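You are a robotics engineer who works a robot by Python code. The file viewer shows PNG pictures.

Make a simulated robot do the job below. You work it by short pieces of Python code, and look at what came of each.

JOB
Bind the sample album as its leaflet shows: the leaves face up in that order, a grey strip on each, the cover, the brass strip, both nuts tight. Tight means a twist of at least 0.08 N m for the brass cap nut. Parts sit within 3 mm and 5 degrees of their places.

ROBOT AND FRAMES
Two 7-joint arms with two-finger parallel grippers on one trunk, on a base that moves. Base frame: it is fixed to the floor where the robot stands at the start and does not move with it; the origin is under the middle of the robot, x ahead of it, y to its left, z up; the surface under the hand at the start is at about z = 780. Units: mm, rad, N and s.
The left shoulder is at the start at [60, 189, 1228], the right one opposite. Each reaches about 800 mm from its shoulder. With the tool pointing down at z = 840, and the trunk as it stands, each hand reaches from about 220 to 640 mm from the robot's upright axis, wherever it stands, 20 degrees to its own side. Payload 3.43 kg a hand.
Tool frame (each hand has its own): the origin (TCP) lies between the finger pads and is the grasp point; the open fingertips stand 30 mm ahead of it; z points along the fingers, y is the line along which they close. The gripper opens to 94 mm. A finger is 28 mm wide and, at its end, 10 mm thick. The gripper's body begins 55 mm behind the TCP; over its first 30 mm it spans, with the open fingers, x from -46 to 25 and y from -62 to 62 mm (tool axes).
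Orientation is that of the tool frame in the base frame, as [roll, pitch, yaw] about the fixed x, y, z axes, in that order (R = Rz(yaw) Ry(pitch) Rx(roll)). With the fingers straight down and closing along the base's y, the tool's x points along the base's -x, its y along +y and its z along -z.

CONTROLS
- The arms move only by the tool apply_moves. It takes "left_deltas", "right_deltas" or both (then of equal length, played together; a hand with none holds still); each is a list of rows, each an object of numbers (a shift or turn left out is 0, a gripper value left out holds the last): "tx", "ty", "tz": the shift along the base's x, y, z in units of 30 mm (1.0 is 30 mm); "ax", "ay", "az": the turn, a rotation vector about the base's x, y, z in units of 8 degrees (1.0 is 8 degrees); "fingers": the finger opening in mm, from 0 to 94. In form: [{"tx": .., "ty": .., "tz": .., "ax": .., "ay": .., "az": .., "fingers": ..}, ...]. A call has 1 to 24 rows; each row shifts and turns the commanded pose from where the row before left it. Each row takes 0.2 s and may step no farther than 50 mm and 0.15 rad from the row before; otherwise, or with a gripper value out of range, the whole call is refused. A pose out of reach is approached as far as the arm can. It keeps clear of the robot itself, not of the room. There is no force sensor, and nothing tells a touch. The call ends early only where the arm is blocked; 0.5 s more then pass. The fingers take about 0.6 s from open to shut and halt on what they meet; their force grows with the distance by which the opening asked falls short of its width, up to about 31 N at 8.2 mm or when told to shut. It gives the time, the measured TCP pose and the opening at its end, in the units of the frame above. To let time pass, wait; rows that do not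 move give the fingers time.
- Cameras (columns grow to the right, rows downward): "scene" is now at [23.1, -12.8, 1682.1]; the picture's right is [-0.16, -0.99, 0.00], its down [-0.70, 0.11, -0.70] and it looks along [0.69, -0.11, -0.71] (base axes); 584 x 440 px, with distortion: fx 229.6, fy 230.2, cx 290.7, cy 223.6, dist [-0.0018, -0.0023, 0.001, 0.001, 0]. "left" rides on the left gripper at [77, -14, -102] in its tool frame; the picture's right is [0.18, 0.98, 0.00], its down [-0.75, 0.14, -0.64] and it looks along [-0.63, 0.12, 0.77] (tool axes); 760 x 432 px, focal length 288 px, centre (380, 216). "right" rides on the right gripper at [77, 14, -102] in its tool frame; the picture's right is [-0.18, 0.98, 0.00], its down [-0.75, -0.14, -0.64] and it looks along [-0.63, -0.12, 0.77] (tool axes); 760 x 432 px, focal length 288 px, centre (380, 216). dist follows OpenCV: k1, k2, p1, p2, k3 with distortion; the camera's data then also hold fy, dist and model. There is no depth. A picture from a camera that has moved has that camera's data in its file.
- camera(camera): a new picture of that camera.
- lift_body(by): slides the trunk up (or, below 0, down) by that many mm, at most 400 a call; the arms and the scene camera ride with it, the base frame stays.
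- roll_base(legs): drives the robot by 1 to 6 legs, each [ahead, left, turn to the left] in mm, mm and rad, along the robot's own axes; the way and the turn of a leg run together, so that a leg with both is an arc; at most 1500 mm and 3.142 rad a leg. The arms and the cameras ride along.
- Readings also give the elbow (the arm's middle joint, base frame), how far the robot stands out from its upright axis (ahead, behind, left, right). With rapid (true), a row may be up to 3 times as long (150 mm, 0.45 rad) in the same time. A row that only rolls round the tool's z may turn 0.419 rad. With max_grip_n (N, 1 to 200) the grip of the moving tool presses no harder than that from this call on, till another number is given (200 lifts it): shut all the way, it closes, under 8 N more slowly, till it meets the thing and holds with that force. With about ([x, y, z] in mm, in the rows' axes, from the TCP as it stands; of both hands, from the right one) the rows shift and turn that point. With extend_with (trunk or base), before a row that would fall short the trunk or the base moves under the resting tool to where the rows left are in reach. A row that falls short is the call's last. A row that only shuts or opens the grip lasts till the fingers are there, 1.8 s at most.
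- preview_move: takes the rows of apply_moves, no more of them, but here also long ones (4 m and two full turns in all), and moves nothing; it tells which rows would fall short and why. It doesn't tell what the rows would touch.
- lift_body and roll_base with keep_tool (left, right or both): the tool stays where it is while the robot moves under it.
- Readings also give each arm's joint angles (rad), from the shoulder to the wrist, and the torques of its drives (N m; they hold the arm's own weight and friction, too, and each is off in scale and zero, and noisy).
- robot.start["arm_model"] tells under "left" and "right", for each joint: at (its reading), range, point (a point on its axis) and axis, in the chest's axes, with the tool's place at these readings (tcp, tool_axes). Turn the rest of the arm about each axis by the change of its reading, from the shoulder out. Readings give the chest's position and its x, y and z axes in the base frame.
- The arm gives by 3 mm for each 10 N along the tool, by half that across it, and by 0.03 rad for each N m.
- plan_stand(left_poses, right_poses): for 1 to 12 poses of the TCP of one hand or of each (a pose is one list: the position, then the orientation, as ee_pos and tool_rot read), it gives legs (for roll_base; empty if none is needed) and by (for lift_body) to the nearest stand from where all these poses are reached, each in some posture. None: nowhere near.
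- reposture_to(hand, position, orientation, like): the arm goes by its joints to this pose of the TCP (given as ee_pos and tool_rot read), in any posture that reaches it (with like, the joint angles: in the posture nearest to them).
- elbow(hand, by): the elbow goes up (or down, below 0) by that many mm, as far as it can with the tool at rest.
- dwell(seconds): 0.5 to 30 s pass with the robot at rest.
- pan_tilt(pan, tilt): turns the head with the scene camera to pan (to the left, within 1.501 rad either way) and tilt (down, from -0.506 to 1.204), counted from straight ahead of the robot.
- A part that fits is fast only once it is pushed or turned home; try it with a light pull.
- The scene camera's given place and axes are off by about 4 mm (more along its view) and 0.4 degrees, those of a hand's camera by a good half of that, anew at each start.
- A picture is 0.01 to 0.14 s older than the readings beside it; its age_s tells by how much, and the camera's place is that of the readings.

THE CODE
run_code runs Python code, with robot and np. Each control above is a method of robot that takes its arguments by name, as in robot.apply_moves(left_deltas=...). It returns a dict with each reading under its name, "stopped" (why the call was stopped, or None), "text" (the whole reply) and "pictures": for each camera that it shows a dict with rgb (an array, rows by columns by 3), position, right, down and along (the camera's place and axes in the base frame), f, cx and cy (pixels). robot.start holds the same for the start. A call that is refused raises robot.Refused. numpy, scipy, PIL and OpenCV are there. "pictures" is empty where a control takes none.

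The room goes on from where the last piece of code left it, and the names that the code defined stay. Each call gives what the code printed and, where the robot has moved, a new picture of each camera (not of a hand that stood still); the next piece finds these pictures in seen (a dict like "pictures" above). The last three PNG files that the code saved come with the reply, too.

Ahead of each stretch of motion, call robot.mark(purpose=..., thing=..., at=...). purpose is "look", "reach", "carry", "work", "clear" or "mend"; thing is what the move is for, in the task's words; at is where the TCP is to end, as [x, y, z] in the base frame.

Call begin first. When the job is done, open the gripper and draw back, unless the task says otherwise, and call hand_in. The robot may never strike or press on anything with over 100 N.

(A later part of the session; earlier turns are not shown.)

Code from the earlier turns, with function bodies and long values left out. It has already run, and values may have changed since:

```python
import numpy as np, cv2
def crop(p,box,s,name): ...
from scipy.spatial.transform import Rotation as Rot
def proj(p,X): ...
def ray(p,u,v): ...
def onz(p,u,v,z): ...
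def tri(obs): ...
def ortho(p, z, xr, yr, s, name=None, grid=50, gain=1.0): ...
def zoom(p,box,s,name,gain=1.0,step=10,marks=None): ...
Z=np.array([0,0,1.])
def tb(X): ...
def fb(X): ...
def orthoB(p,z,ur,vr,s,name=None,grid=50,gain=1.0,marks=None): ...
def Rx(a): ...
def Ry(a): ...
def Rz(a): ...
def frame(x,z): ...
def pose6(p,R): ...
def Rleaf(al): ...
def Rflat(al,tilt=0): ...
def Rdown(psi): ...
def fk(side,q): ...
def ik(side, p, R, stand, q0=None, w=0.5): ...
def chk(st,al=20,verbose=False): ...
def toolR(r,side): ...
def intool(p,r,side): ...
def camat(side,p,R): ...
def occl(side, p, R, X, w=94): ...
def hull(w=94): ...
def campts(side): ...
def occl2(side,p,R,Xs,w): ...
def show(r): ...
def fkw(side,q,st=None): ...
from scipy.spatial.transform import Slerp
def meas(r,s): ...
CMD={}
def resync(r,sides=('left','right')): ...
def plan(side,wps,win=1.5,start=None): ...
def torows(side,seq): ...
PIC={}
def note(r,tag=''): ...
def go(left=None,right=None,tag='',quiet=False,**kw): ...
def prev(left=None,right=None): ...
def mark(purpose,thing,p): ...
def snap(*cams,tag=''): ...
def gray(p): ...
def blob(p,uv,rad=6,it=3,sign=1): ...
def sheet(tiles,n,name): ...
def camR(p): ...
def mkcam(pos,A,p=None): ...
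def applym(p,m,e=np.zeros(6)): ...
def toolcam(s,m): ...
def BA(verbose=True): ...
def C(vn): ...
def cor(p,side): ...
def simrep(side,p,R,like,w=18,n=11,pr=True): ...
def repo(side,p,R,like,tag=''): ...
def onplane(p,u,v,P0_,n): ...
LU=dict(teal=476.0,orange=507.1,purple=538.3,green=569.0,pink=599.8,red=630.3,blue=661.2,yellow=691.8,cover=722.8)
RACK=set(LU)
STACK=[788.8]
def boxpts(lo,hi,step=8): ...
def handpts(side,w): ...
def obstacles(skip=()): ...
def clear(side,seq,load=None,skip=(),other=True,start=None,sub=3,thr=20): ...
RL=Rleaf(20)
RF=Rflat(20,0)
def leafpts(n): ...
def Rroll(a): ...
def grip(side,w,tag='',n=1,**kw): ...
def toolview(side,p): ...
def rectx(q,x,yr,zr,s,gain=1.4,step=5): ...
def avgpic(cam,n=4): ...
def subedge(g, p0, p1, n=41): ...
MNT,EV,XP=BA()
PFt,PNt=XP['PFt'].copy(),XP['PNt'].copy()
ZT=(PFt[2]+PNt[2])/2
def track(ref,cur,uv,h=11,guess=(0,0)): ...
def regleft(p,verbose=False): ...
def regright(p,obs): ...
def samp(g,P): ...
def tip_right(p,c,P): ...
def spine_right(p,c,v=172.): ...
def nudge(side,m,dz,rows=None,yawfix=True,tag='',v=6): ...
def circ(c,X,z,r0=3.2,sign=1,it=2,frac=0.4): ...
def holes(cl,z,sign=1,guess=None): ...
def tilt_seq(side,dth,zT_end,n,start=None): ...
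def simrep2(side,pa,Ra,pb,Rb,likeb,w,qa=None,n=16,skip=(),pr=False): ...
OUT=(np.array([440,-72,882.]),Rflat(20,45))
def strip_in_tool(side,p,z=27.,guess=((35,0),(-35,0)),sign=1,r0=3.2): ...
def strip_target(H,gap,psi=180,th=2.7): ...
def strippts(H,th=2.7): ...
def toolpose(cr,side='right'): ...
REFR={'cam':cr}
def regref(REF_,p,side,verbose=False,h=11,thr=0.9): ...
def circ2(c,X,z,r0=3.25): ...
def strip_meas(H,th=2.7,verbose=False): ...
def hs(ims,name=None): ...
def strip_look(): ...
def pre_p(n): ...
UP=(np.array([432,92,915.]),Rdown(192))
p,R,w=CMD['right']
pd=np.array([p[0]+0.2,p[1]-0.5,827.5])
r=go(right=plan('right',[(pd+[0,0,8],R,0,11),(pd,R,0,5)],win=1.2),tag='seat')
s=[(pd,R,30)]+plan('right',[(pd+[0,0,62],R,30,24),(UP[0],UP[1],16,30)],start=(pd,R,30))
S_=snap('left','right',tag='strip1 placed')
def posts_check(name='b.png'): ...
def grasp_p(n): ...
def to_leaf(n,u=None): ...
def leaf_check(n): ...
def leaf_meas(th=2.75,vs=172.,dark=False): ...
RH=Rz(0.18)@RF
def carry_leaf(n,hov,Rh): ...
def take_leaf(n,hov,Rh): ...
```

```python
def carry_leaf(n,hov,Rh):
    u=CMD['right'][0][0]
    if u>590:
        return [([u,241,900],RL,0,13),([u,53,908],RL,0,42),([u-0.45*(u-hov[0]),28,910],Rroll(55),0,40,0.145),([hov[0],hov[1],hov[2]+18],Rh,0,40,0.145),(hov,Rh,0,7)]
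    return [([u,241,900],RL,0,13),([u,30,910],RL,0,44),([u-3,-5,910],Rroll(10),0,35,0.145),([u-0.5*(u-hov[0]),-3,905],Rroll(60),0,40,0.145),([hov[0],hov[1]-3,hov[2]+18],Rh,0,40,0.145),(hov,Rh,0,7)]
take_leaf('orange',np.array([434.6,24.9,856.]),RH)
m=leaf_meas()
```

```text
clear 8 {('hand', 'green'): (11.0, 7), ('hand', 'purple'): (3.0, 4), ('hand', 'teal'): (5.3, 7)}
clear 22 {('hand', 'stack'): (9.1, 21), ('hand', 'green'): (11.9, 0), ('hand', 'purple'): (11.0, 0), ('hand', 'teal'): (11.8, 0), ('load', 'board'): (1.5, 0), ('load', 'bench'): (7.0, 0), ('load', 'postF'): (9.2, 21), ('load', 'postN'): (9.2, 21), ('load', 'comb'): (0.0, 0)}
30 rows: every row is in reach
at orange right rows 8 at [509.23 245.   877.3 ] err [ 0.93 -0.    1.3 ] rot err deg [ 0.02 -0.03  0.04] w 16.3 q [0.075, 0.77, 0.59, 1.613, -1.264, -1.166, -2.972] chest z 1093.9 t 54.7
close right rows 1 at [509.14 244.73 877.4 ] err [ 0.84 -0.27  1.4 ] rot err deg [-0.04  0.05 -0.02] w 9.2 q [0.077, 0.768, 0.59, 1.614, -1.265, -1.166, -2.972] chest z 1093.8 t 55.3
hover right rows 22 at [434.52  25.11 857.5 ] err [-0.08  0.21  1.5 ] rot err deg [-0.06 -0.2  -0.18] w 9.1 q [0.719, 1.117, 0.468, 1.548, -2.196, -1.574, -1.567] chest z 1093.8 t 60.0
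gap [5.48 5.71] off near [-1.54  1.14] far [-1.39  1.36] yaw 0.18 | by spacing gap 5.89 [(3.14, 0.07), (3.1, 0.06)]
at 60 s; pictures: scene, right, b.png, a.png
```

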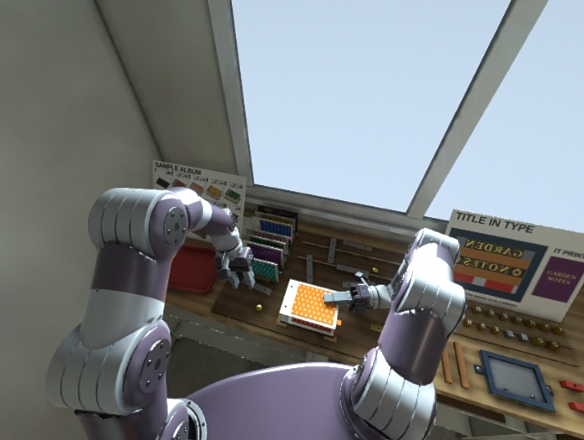

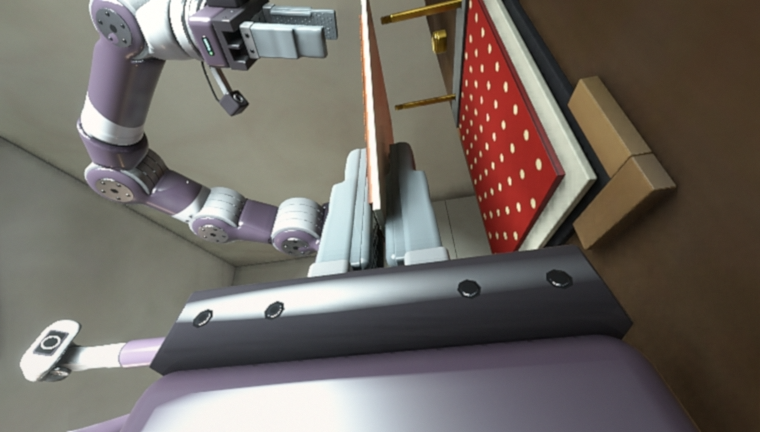

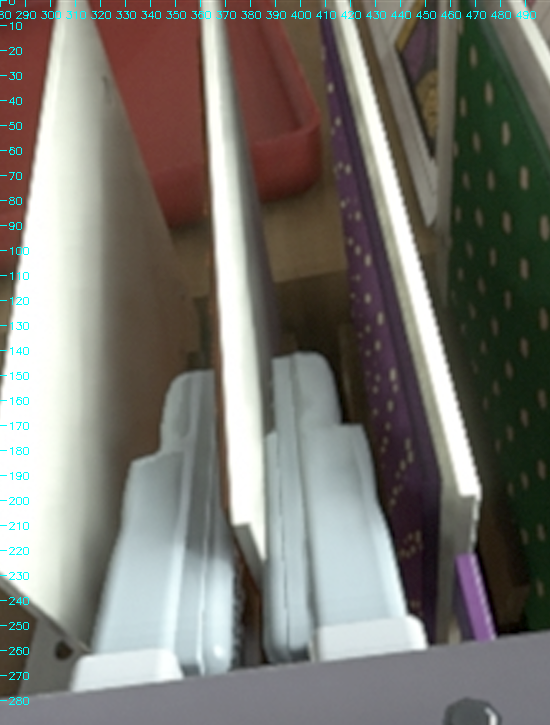

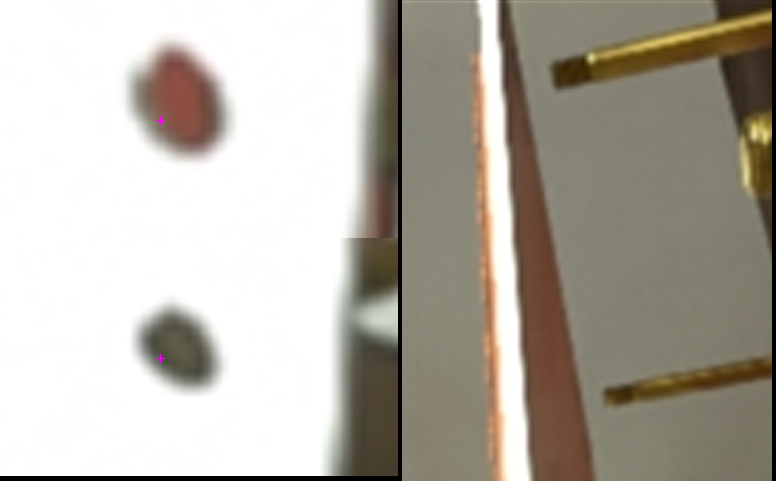

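```python
def align_leaf(m,measf=None,tol=0.5,gaps=(3.0,2.5,2.3)):
    measf=measf or leaf_meas
    for gp in gaps:
        if np.linalg.norm(m['off'][:,:2],axis=1).max()<tol and m['gap'].mean()<4.5: break
        nudge('right',m,min(0,gp-m['gap'].min()),yawfix=abs(m['yaw'])>0.35,tag='align',v=3);m=measf()
        assert abs(m['gap'].mean()-m['gap2'])<1.0
    return m
def leaf_look(name='a.png'):
    S_=snap('left','right')
    hs([zoom(S_['left'],(170,20,290,185),4,None,gain=1.0),zoom(S_['right'],(330,0,480,164),4,None)],name);return S_
def thread_leaf(m,nm,depth=6.):
    p,R,w=CMD['right'];d=-0.5*np.r_[m['off'].mean(0)[:2],0];tot=m['gap'].mean()+depth
    mark('work',nm+' (thread onto the posts)',p+d-[0,0,tot])
    r=go(right=[(p+d-[0,0,tot*f],R,w) for f in (0.2,0.45,0.72,1)],tag='thread');print(r['right_joint torques']);leaf_look()
m=align_leaf(m)
if np.linalg.norm(m['off'][:,:2],axis=1).max()<0.7: thread_leaf(m,'orange leaf',5.5)
```

```text
align right rows 3 at [435.71  24.24 854.1 ] err [-0.35  0.59  0.58] rot err deg [-0.06 -0.2  -0.18] w 9.1 q [0.723, 1.129, 0.464, 1.534, -2.199, -1.578, -1.562] chest z 1093.8 t 60.9
gap [2.56 2.87] off near [ 0.39 -0.3 ] far [0.44 0.11] yaw 0.34 | by spacing gap 2.77 [(3.17, 0.08), (3.12, 0.07)]
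thread right rows 4 at [434.57  25.47 846.9 ] err [-1.29  1.77  1.6 ] rot err deg [-0.06 -0.2  -0.18] w 9.1 q [0.721, 1.152, 0.464, 1.515, -2.197, -1.574, -1.567] chest z 1093.8 t 62.0
[0.25, -13.97, -6.01, 0.23, 0.11, -1.18, -0.03]
at 62 s; pictures: scene, right, a.png
```

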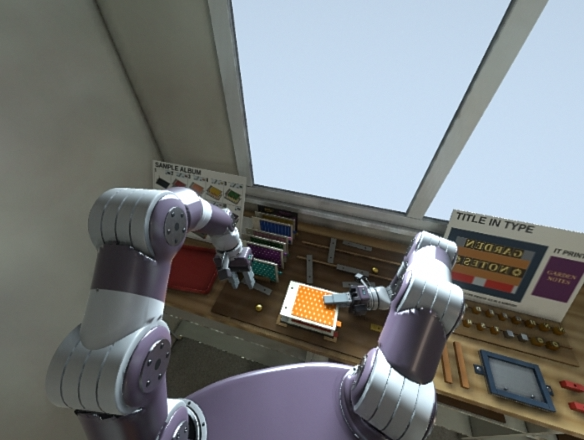

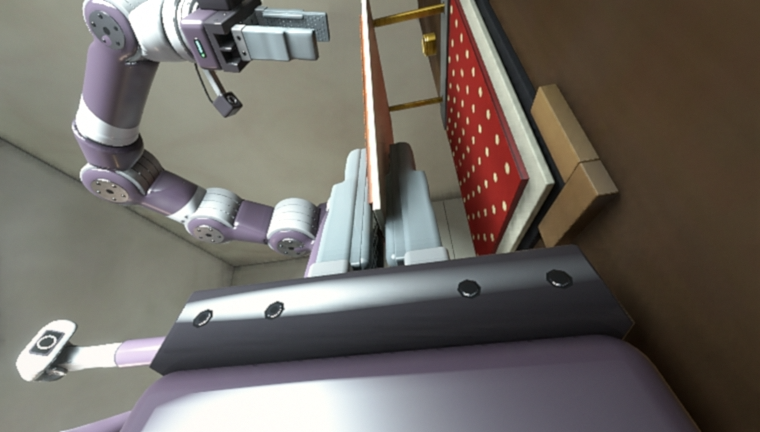

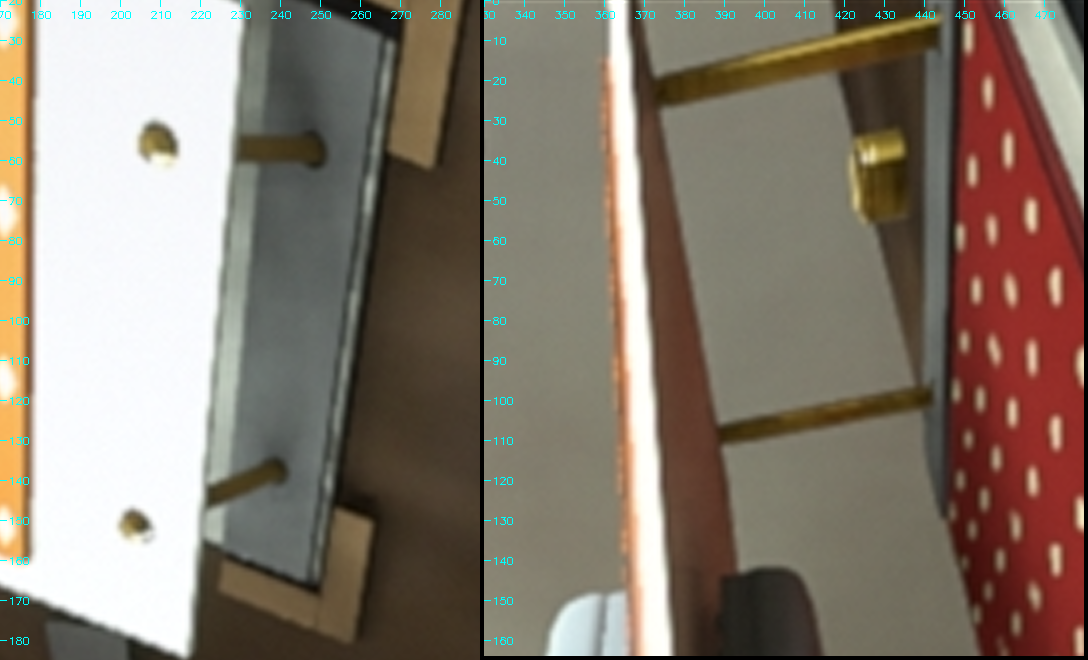

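```python
def lay_leaf(nm,th_now=0.,out=None):
    top=STACK[0];zT=max(842,top+29.5);th=min(12,np.degrees(np.arcsin((zT-3-top-2.5)/136)));wo=min(50,2*(zT-17-top-3))
    s=tilt_seq('right',th-th_now,zT,6 if top<815 else 4);p,R,_=s[-1]
    mark('carry',nm+' (down the posts)',p);r=go(right=s,tag='lower');print(r['right_joint torques'],th,wo)
    O=out or OUT
    s=[(p,R,min(20,wo)),(p,R,(20+wo)/2),(p,R,wo)][:3 if wo>30 else 2]+plan('right',[(p+[0,-78,0],R,wo,20),(O[0],O[1],34,40)],start=(p,R,wo))
    clear('right',s,thr=10);mark('clear',nm,O[0]);go(right=s,tag='out');STACK[0]+=5.5
    S_=snap('left','right',tag=nm+' placed');zoom(S_['left'],(0,0,320,220),3,'a.png',gain=1.1)
STR={k:[XP[k+'1'].copy(),XP[k+'2'].copy()] for k in 'ABCDFH'}
STR['G']=[np.array([733.5,-4,789.6]),np.array([731,-74,789.6])]
def strip_grasp(Hf,Hn,shift=0.,depth=27.2):
    """Hf: hole on the camera's side"""
    x=(Hf-Hn)/np.linalg.norm(Hf-Hn);z=-Z+x*(Z@x);R=frame(x,z);return (Hf+Hn)/2+x*shift-R[:,2]*depth,R
def to_strip(nm,Hf,Hn,shift=0.,up=48,like=None):
    g,R=strip_grasp(Hf,Hn,shift);p=g-R[:,2]*up
    psi=np.degrees(np.arctan2(-R[1,0],-R[0,0]))%360
    q1,o=simrep2('right',*CMD['right'][:2],p,R,like or [0.4,0.6,0.35,1.7,0,0.45,-np.radians(psi)],34)
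    assert min([v[0] for v in o.values()]+[99])>12
    mark('reach',nm,p);repo('right',p,R,q1,'pre '+nm)
def strip_refine(Hf,Hn,side='right',sign=1):
    pr=snap(side)[side];c=cor(pr,side);H=[]
    for X in (Hf,Hn):
        b=blob(pr,proj(c,fb(X)),10,it=2,sign=sign);Y,rad,e,n=circ2(c,tb(onz(c,b[0],b[1],X[2])),X[2]);H.append(Y);print('hole',Y,Y-X,round(rad,2),round(e,2),n)
    print('spacing',np.linalg.norm(H[0]-H[1]))
    m=(H[0]+H[1])/2;orthoB(c,m[2],(m[0]-80,m[0]+80),(m[1]-90,m[1]+90),4.5,'b.png',grid=10,gain=1.2,marks=H)
    return H
lay_leaf('orange leaf')
to_strip('grey strip 2',STR['D'][1],STR['D'][0]);HD=strip_refine(STR['D'][1],STR['D'][0])
```

```text
lower right rows 6 at [436.09  25.31 847.7 ] err [ 0.23 -1.86  5.7 ] rot err deg [3.72 0.09 0.3 ] w 12.1 q [0.707, 1.058, 0.473, 1.583, -2.196, -1.45, -1.497] chest z 1095.4 t 63.5
[-1.19, -10.09, -5.82, -2.07, 0.47, 3.31, 0.68] 12 50
clear 13 {('hand', 'stack'): (5.3, 2)}
out right rows 13 at [442.04 -73.34 880.8 ] err [ 2.04 -1.34 -1.2 ] rot err deg [-0.06 -0.21 -0.08] w 33.4 q [0.827, 0.642, 0.415, 1.813, -2.543, -1.058, -1.042] chest z 1094.6 t 67.7
q0 [ 0.83  0.65  0.41  1.81 -2.55 -1.06 -1.04] 0.0 q1 [ 0.41  0.54  0.38  1.79  0.    0.44 -1.81] 0.0 len 328.0 box [ 440.   -112.95  862.03] [636.54 -55.56 882.  ]
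clear 15 {('hand', 'board'): (39.2, 4), ('hand', 'bench'): (44.7, 4), ('hand', 'rails'): (23.1, 5), ('hand', 'leafletR'): (43.8, 0), ('hand', 'nutR'): (20.1, 9)}
pre grey strip 2 right at [552.24 -61.88 865.3 ] err [-0.31 -0.94  0.51] rot err [-0.4  -0.21 -0.29] q [0.403, 0.543, 0.353, 1.813, -0.01, 0.429, -1.789] chest 1093.4 t 70.5
hole [561.6  -93.25 789.52] [-0.27  1.27  0.  ] 3.28 0.03 48
hole [543.05 -25.83 789.65] [-0.1   1.28  0.  ] 3.36 0.06 48
spacing 69.93088989985861
at 70 s; pictures: scene, right, a.png, b.png
```

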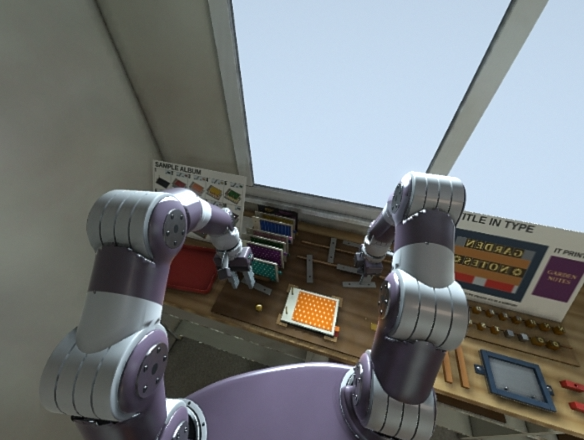

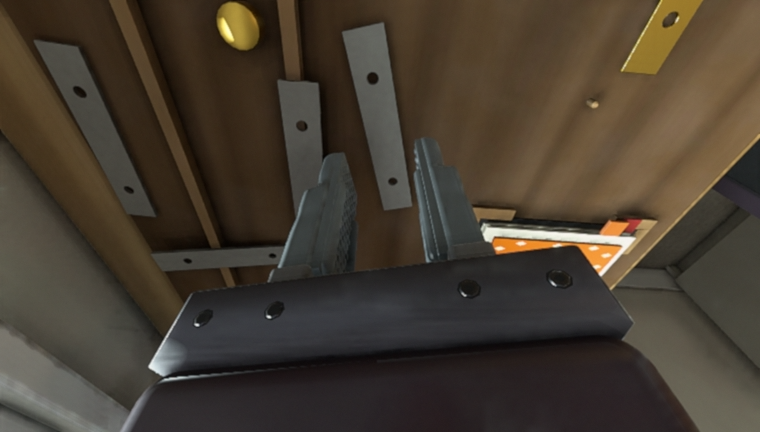

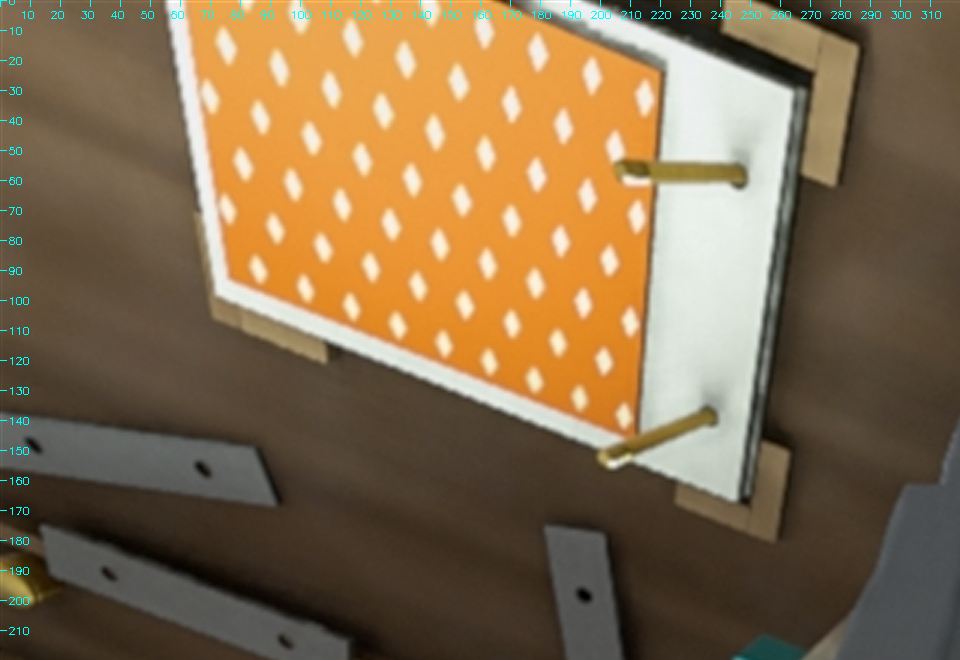

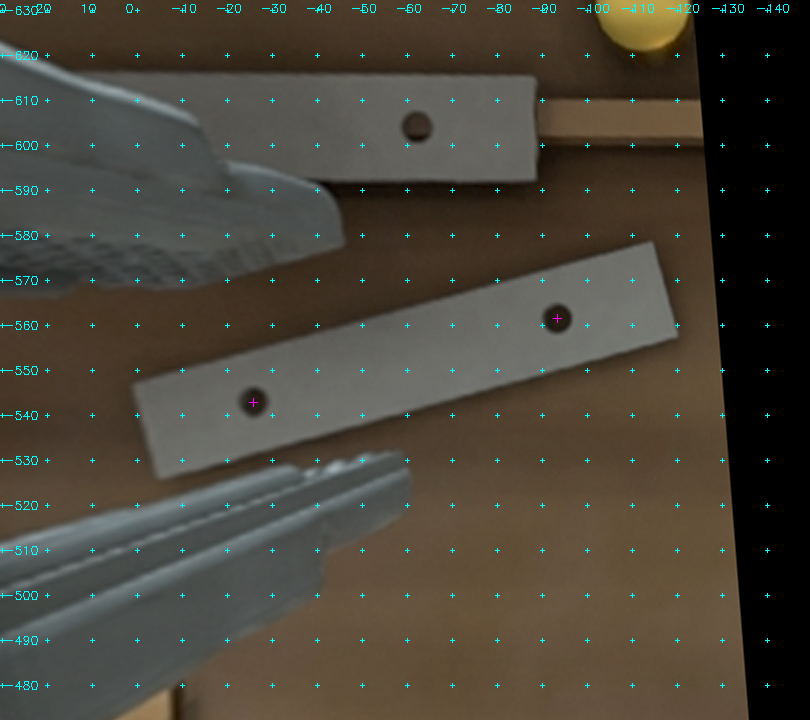

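```python
def strip_in_tool(side,p,z=27.3,guess=((35,0),(-35,0)),sign=1,r0=3.25):
    tc=toolview(side,p);q=dict(tc)
    for k in ('position','right','down','along'): q[k]=fb(tc[k])
    H=[];info=[]
    for g0 in guess:
        b=blob(p,proj(tc,[g0[0],g0[1],z]),13 if g0[0]>0 else 9,sign=sign,it=3);X,rad,e,n=circ2(q,onz(tc,b[0],b[1],z),z,r0=r0);H.append(X);info.append((round(float(rad),2),round(float(e),2),n))
    H=np.array(H);o=tc['position'];k=70/np.linalg.norm(H[0]-H[1]);H=o+(H-o)*k
    return H,info
def pick_strip(nm,Hf,Hn,shift=0.,w=34,depth=27.2,side='right',zmax=28.3):
    g,R=strip_grasp(Hf,Hn,shift,depth);mark('reach',nm,g)
    r=go(**{side:plan(side,[(g-R[:,2]*12,R,w,18),(g,R,w,6)])},tag='down');print(r[side+'_joint torques'])
    gs=((35-shift,0),(-35-shift,0))
    pr=snap(side)[side];H,info=strip_in_tool(side,pr,guess=gs);print(H.ravel(),info);ims=[zoom(pr,(300,20,470,270),3,None,gain=1.3)]
    if H[0,2]<zmax and abs(H[:,1]).max()<w/2-12.5:
        r=grip(side,0,'close',max_grip_n=16);pr=snap(side)[side];H,info=strip_in_tool(side,pr,guess=gs);print(H.ravel(),info);ims.append(zoom(pr,(300,20,470,270),3,None,gain=1.3));hs(ims,'b.png')
        assert 19<r[side+'_gripper_width']<23
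        return H
    hs(ims,'b.png');raise RuntimeError('not deep enough')
def carry_strip(nm,H,gap=6.,th=2.7,bias=(0.9,0.1,-0.6)):
    pT,RT=strip_target(H,gap,th=th);pT=pT+bias;p,R,w=CMD['right']
    d=pT-p;d[2]=0;L_=np.linalg.norm(d);e=d/L_
    Rm=Slerp([0,1],Rot.from_matrix([R,RT]))(0.75).as_matrix()
    s=plan('right',[(p-R[:,2]*24,R,0,12),(np.r_[(pT-e*min(110,0.55*L_))[:2],897],Rm,0,38),(pT+[0,0,13],RT,0,30),(pT,RT,0,6)])
    o=clear('right',s,strippts(H,th),thr=14);t=prev(right=s);assert 'every row' in t
    mark('carry',nm,pT);go(right=s,tag='strip hover')
HS=pick_strip('grey strip 2',(HD[0]+STR['D'][1])/2,(HD[1]+STR['D'][0])/2)
carry_strip('grey strip 2',HS)
m=strip_meas(HS)
```

```text
down right rows 6 at [552.83 -61.27 817.5 ] err [ 0.4  -1.05  0.71] rot err deg [-0.33 -0.05 -0.22] w 33.0 q [0.405, 0.656, 0.398, 1.754, -0.009, 0.333, -1.791] chest z 1093.1 t 71.9
[-0.63, -11.49, -7.81, -3.19, 0.13, -0.13, 0.07]
[ 34.43  -0.75  27.15 -35.57  -0.59  27.15] [(3.29, 0.04, 48), (3.28, 0.07, 48)]
close right rows 1 at [553.1  -61.14 817.5 ] err [ 0.67 -0.92  0.71] rot err deg [-0.14 -0.08  0.01] w 21.0 q [0.407, 0.654, 0.398, 1.754, 0.0, 0.333, -1.805] chest z 1093.4 t 73.0
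[ 34.49   0.05  27.25 -35.51  -0.16  27.25] [(3.27, 0.03, 48), (3.26, 0.04, 48)]
clear 17 {('hand', 'board'): (2.6, 0), ('hand', 'bench'): (8.1, 0), ('load', 'board'): (2.6, 0), ('load', 'bench'): (8.1, 0), ('load', 'postF'): (5.0, 16), ('load', 'postN'): (5.0, 16)}
17 rows: every row is in reach
strip hover right rows 17 at [409.64 161.59 881.4 ] err [0.31 0.7  0.48] rot err deg [-0.21  0.06 -0.  ] w 21.0 q [-0.354, 0.389, 0.41, 1.965, -0.005, 0.377, -2.334] chest z 1093.4 t 77.4
right says [0.98 1.56 7.01 1.01 1.28 7.21] left [1.52 2.05 8.51] 3.62 0.08 48 -> off [1.7  1.56 1.7  1.28] gap 5.12 yaw -0.23
at 77 s; pictures: scene, right, b.png, a.png
```

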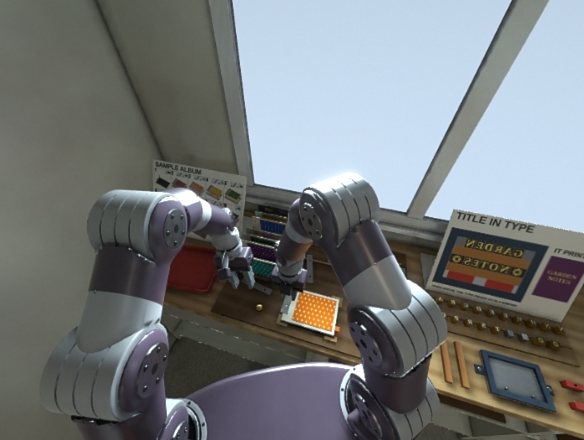

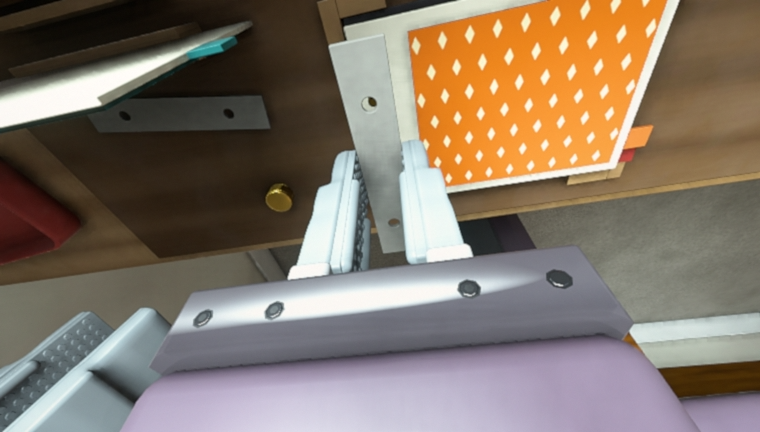

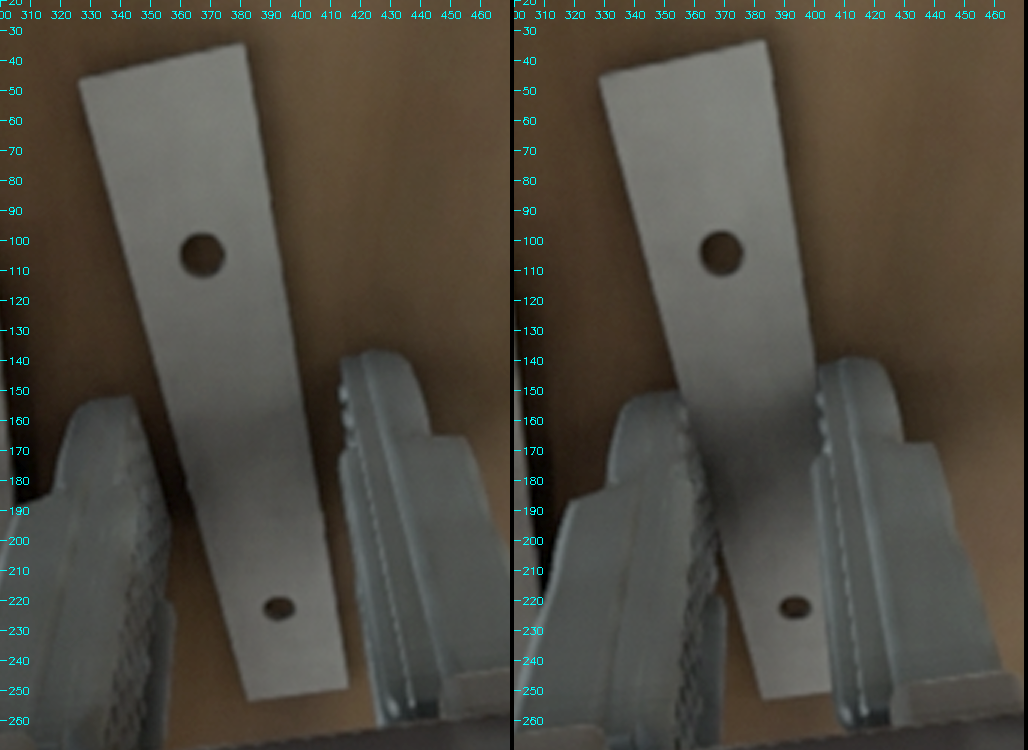

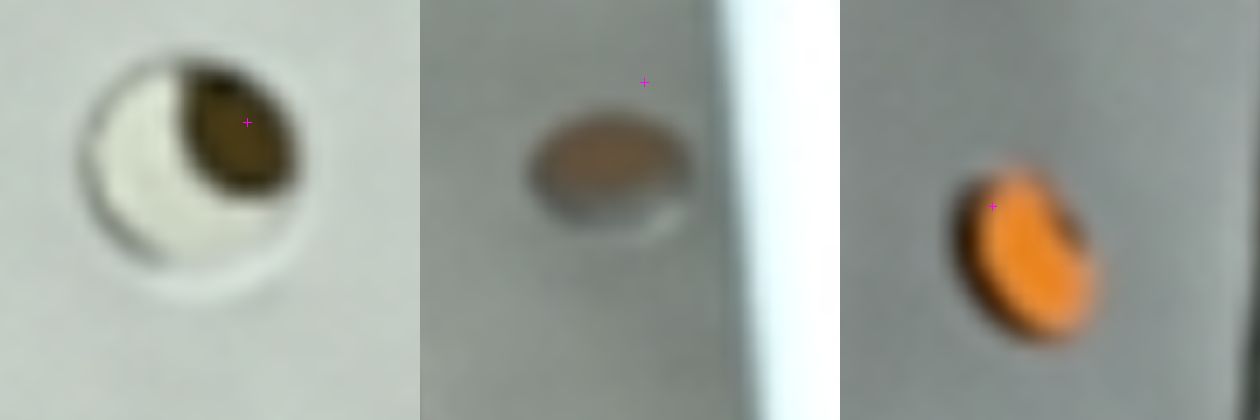

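```python
def align_strip(m,H,tol=0.6,gaps=(2.4,1.6,1.0),th=2.7):
    for gp in gaps:
        if np.linalg.norm(m['off'][:,:2],axis=1).max()<tol and m['gap'].mean()<5.5: break
        nudge('right',m,min(0,gp-m['gap'].min()),yawfix=abs(m['yaw'])>0.4,tag='align',v=3);m=strip_meas(H,th)
    return m
def thread_strip(m,nm,depth=8.):
    p,R,w=CMD['right'];d=-0.5*np.r_[m['off'].mean(0)[:2],0];tot=m['gap'].mean()+depth
    mark('work',nm+' (thread onto the posts)',p+d-[0,0,tot])
    r=go(right=[(p+d-[0,0,tot*f],R,w) for f in (0.15,0.35,0.65,1)],tag='thread');print(r['right_joint torques']);strip_look()
m=align_strip(m,HS)
if np.linalg.norm(m['off'][:,:2],axis=1).max()<0.8: thread_strip(m,'grey strip 2')
```

```text
align right rows 3 at [407.29 160.25 877.8 ] err [-0.34  0.78 -0.39] rot err deg [-0.26  0.06 -0.  ] w 21.0 q [-0.354, 0.393, 0.419, 1.97, -0.005, 0.36, -2.332] chest z 1094.1 t 78.5
right says [-1.03 -0.71  3.08 -0.99 -1.09  3.2 ] left [-0.37 -0.42  4.58] 3.42 0.07 48 -> off [-0.27 -0.71 -0.27 -1.09] gap 1.47 yaw -0.31
align right rows 2 at [407.38 160.29 877.8 ] err [-0.52 -0.08 -0.39] rot err deg [-0.21  0.06 -0.23] w 21.0 q [-0.354, 0.393, 0.419, 1.97, -0.005, 0.361, -2.332] chest z 1094.1 t 78.9
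right says [-0.74 -0.94  3.74 -0.7  -1.27  3.83] left [-0.35 -0.4   5.24] 3.54 0.06 48 -> off [-0.16 -0.94 -0.16 -1.27] gap 1.78 yaw -0.27
align right rows 2 at [406.79 162.23 876.4 ] err [-1.27  0.75 -1.02] rot err deg [-0.21  0.06 -0.23] w 21.0 q [-0.36, 0.398, 0.419, 1.963, -0.007, 0.363, -2.325] chest z 1094.1 t 79.6
right says [-0.92  1.03  2.71 -0.89  0.55  2.93] left [-0.27  1.54  4.21] 3.57 0.07 48 -> off [-0.08  1.03 -0.08  0.55] gap 0.78 yaw -0.4
at 80 s; pictures: scene, right, a.png
```

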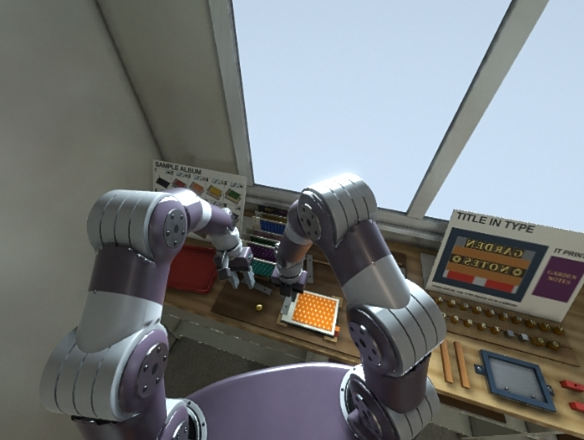

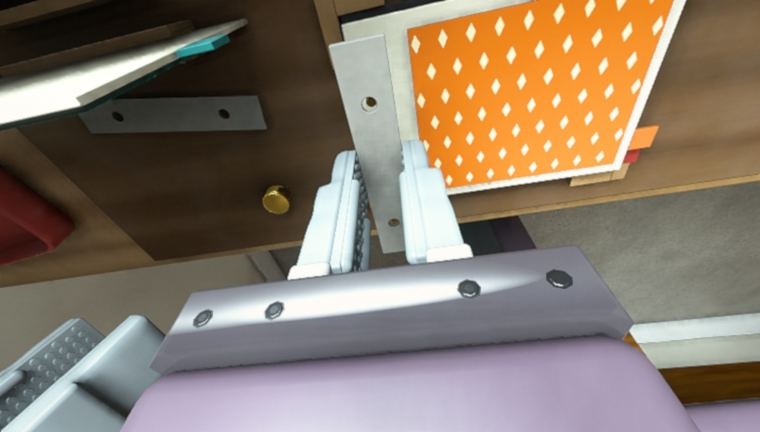

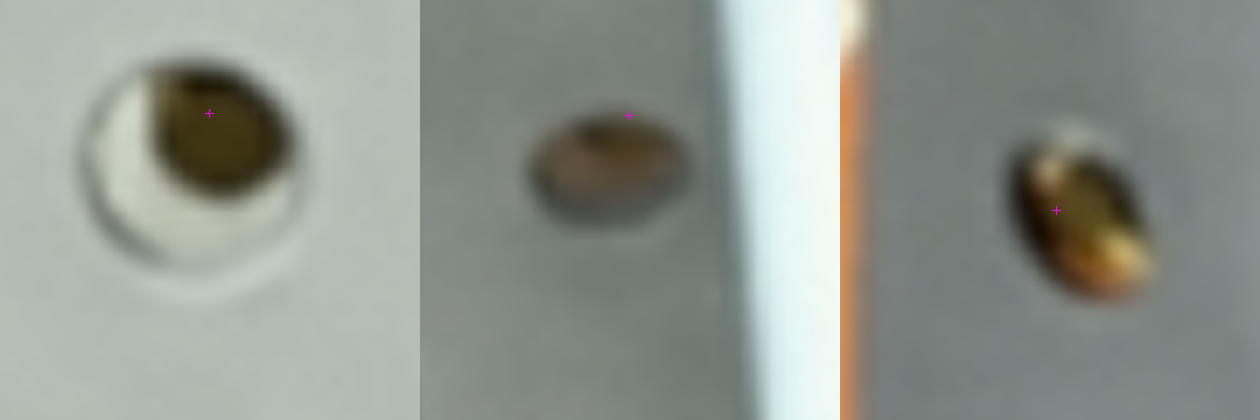

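```python
thread_strip(m,'grey strip 2')
```

```text
thread right rows 4 at [407.99 161.8  870.6 ] err [-0.11  0.72  1.96] rot err deg [-0.2   0.23 -0.23] w 21.0 q [-0.358, 0.415, 0.426, 1.953, -0.002, 0.349, -2.332] chest z 1094.2 t 80.6
[0.1, -8.71, -6.89, -2.4, -0.01, -0.14, 0.02]
at 81 s; pictures: scene, right, a.png
```

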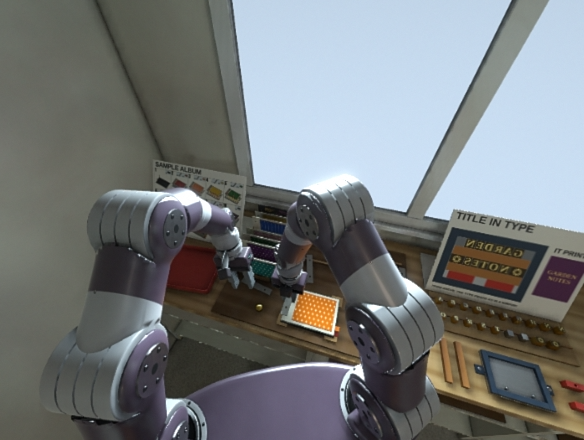

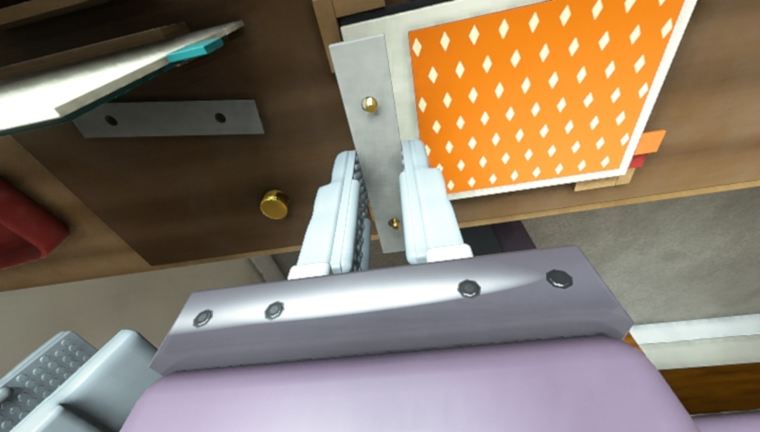

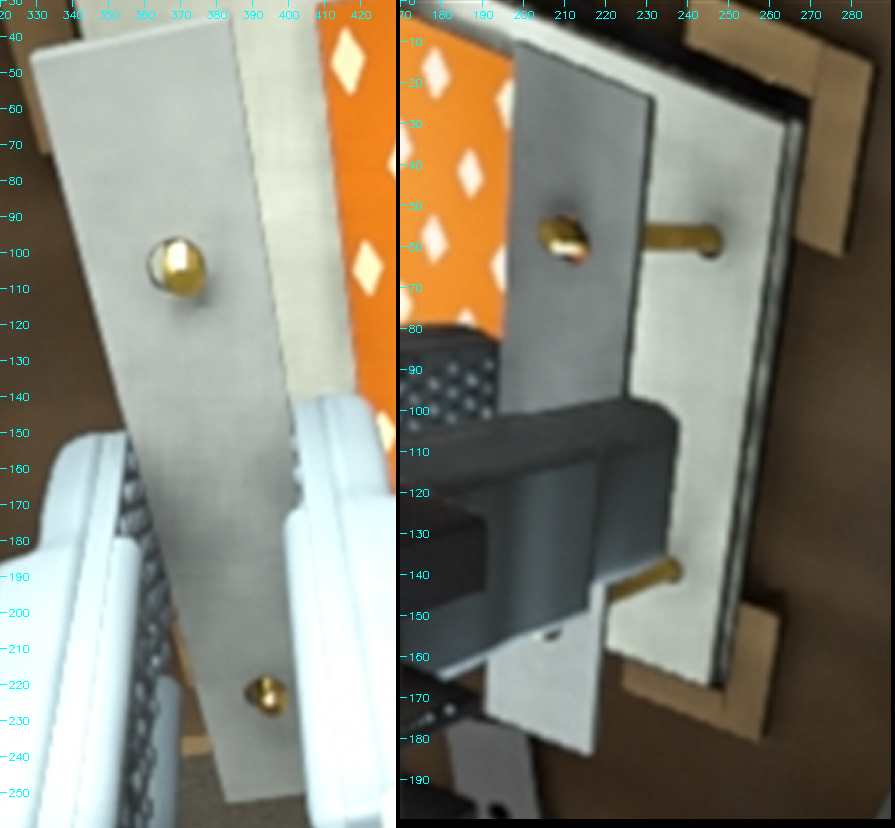

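```python
p,R,w=CMD['right'];d=np.array([-0.2,-1.0,0])
r=go(right=[(p+d*0.6+[0,0,2.4],R,w),(p+d+[0,0,2.2],R,w),(p+d+[0,0,0],R,w),(p+d-[0,0,3],R,w)],tag='past step');print(r['right_joint torques']);S_=strip_look()
```

```text
past step right rows 4 at [408.42 161.35 870.3 ] err [0.52 1.26 4.66] rot err deg [ 0.03 -0.06 -0.12] w 21.0 q [-0.354, 0.415, 0.428, 1.955, 0.0, 0.342, -2.339] chest z 1094.3 t 81.6
[-0.23, -6.95, -4.53, -0.89, 0.0, 0.28, 0.0]
at 82 s; pictures: scene, a.png
```

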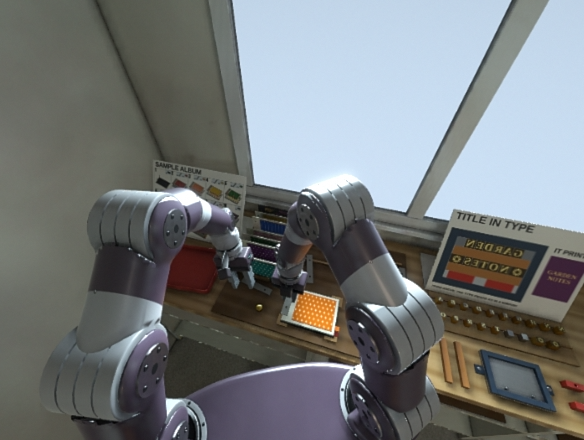

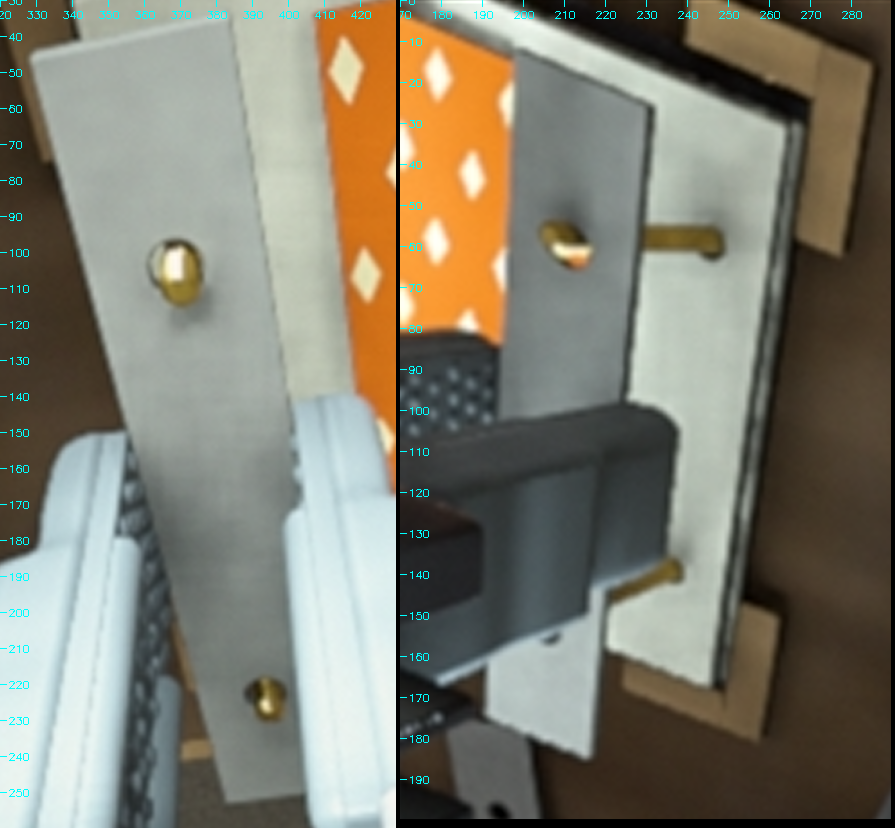

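```python
cr=regref(REFR,S_['right'],'right');pt,Rt=toolpose(cr);print('loaded',((HS@Rt.T+pt)[::-1]-[PNt,PFt]).ravel())
p,R,w=CMD['right'];mark('mend','grey strip 2 (caught on the posts)',p+[0,0,6])
r=go(right=[(p+[-0.3,0,3],R,w),(p+[-0.6,0,6.2],R,w)],tag='unload');print(r['right_joint torques'])
m=strip_meas(HS,verbose=True)
```

```text
loaded [ 0.7   1.   -4.1   0.74  0.69 -3.88]
unload right rows 2 at [408.2  161.35 871.  ] err [ 0.9   1.27 -0.84] rot err deg [-0.21  0.06 -0.17] w 21.0 q [-0.358, 0.41, 0.428, 1.958, -0.007, 0.347, -2.328] chest z 1093.9 t 82.3
[0.38, -11.19, -8.18, -2.66, 0.07, 0.16, -0.01]
[322.  14.] [-1.97 -4.18] 0.981
[330.  70.] [-0.06  0.09] 0.997
[614. 177.] [ 7.71 -3.25] 0.835
[566. 184.] None 0
[157. 258.] [-7.05  6.45] 0.998
[277. 198.] [-3.13  5.3 ] 0.945
[226. 115.] [-6.36  2.2 ] 0.984
[265. 128.] [-4.09  2.81] 0.994
[124. 118.] [-11.4    2.26] 0.963
reg 7 [ 1.6   1.4  -2.05] [-0.01 -0.02 -0.05] 0.9582766771374622
right says [-0.36  0.9  -3.21 -0.33  0.54 -3.08] left [-0.02  1.26 -1.71] 3.77 0.26 48 -> off [0.11 0.9  0.11 0.54] gap -4.95 yaw -0.29
at 82 s; pictures: scene, a.png
```

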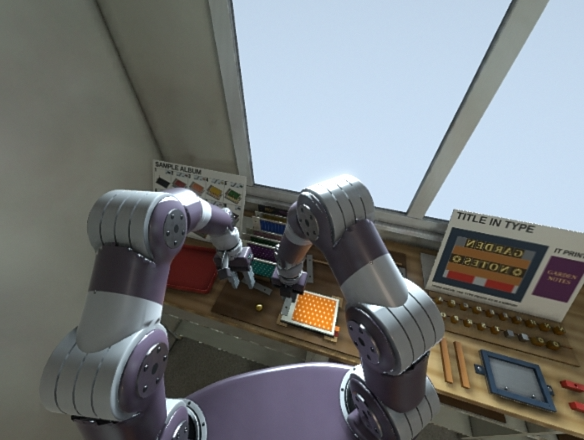

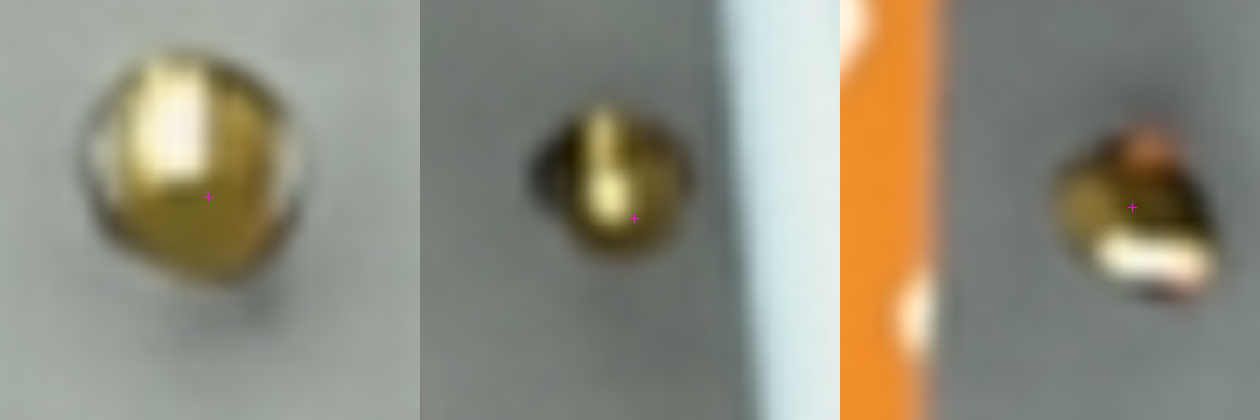

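```python
p,R,w=CMD['right'];d=np.array([-0.1,-0.3,0])
r=go(right=[(p+d-[0,0,1.5],R,w),(p+d-[0,0,4.2],R,w)],tag='past step');print(r['right_joint torques']);m=strip_meas(HS)
```

```text
past step right rows 2 at [406.08 160.23 869.5 ] err [-1.12  0.44  1.86] rot err deg [-0.21  0.   -0.12] w 21.0 q [-0.358, 0.41, 0.431, 1.96, -0.007, 0.342, -2.328] chest z 1094.2 t 83.0
[0.41, -8.87, -6.42, -2.14, 0.16, -0.1, -0.03]
right says [-0.82 -0.31 -3.46 -0.79 -0.43 -3.32] left [-0.66  0.69 -1.96] 3.76 0.21 48 -> off [-0.31 -0.31 -0.31 -0.43] gap -6.14 yaw -0.1
at 83 s; pictures: scene, a.png
```

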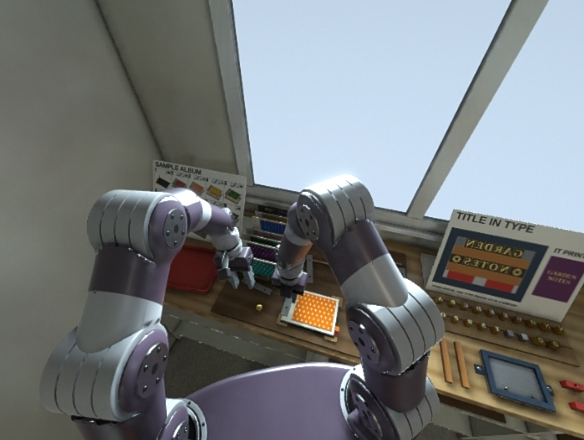

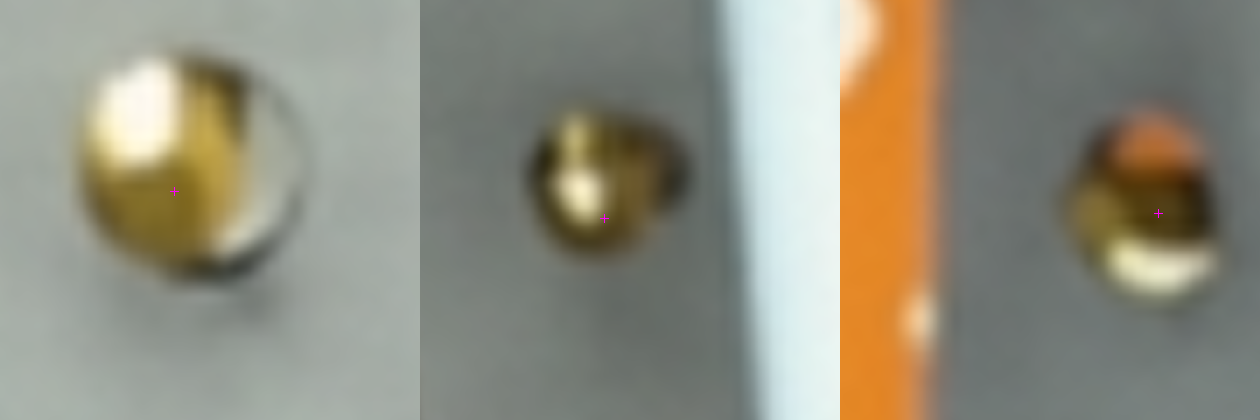

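```python
p,R,w=CMD['right'];mark('clear','grey strip 2',p+[0,0,1.5])
r=go(right=[(p+[0,0,1.5],R,27),(p+[0,0,1.5],R,27)],tag='let slide');print(r['right_joint torques']);S_=strip_look()
```

```text
let slide right rows 2 at [408.24 160.82 869.6 ] err [1.04 1.03 0.46] rot err deg [-0.15  0.17 -0.  ] w 27.1 q [-0.356, 0.414, 0.431, 1.958, -0.003, 0.344, -2.334] chest z 1094.1 t 84.4
[-0.29, -11.06, -8.13, -2.91, 0.0, 0.16, 0.04]
at 84 s; pictures: scene, right, a.png
```

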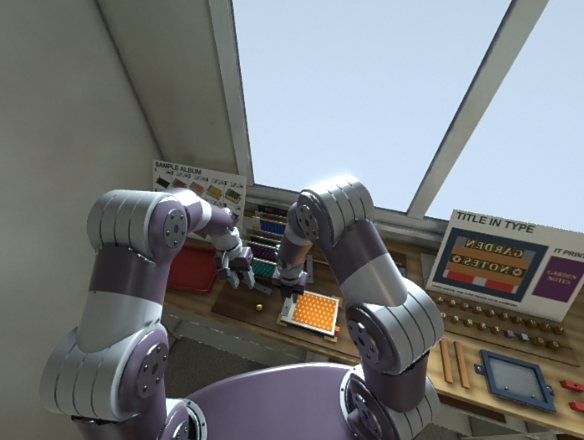

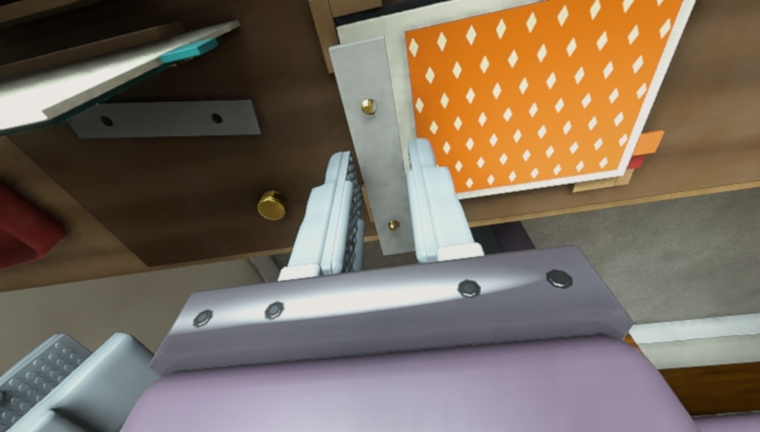

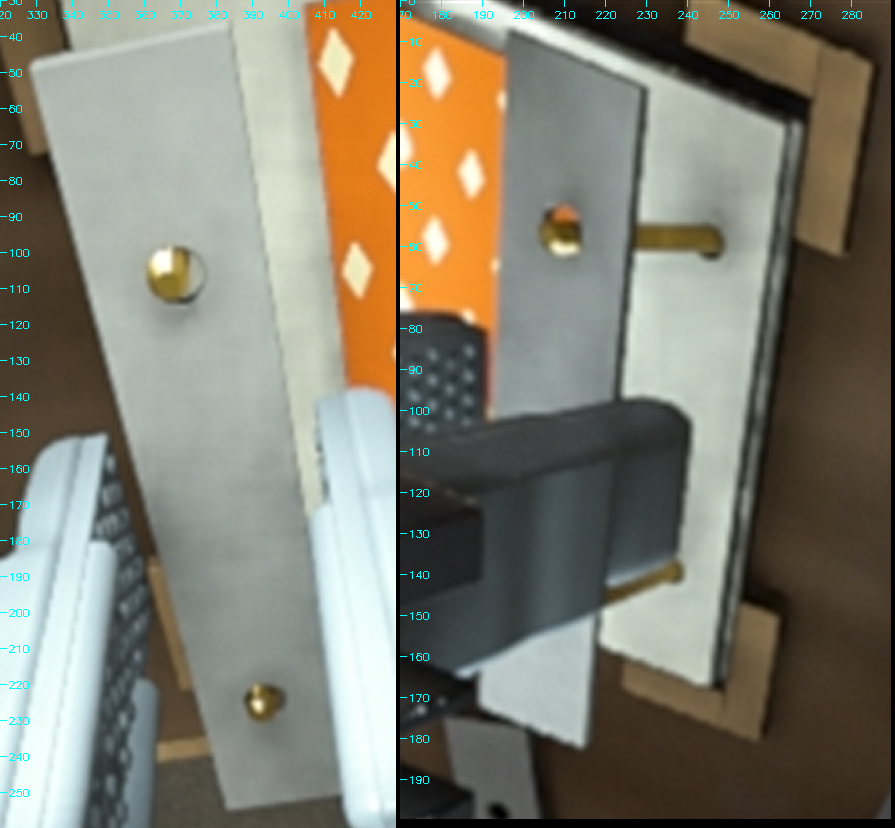

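```python
p,R,w=CMD['right'];mark('mend','grey strip 2 (caught on the posts)',p+[2,1,-3])
grip('right',0,'regrip',max_grip_n=12)
r=go(right=[(p+d,R,0) for d in ([0.7,0.3,-1.3],[1.3,0.6,-1.9],[1.7,0.8,-2.5],[1.9,0.95,-3.2])],tag='ease');print(r['right_joint torques']);S_=strip_look()
```

```text
regrip right rows 1 at [407.83 160.51 869.4 ] err [0.63 0.73 0.26] rot err deg [-0.15 -0.23 -0.23] w 21.6 q [-0.361, 0.408, 0.433, 1.962, -0.016, 0.335, -2.316] chest z 1094.1 t 84.9
ease right rows 4 at [409.2  162.27 866.  ] err [0.1  1.54 0.06] rot err deg [-0.15 -0.23 -0.23] w 21.5 q [-0.358, 0.422, 0.435, 1.951, -0.014, 0.333, -2.321] chest z 1094.1 t 86.0
[0.01, -11.07, -7.32, -2.82, 0.0, -0.01, 0.09]
at 86 s; pictures: scene, right, a.png
```

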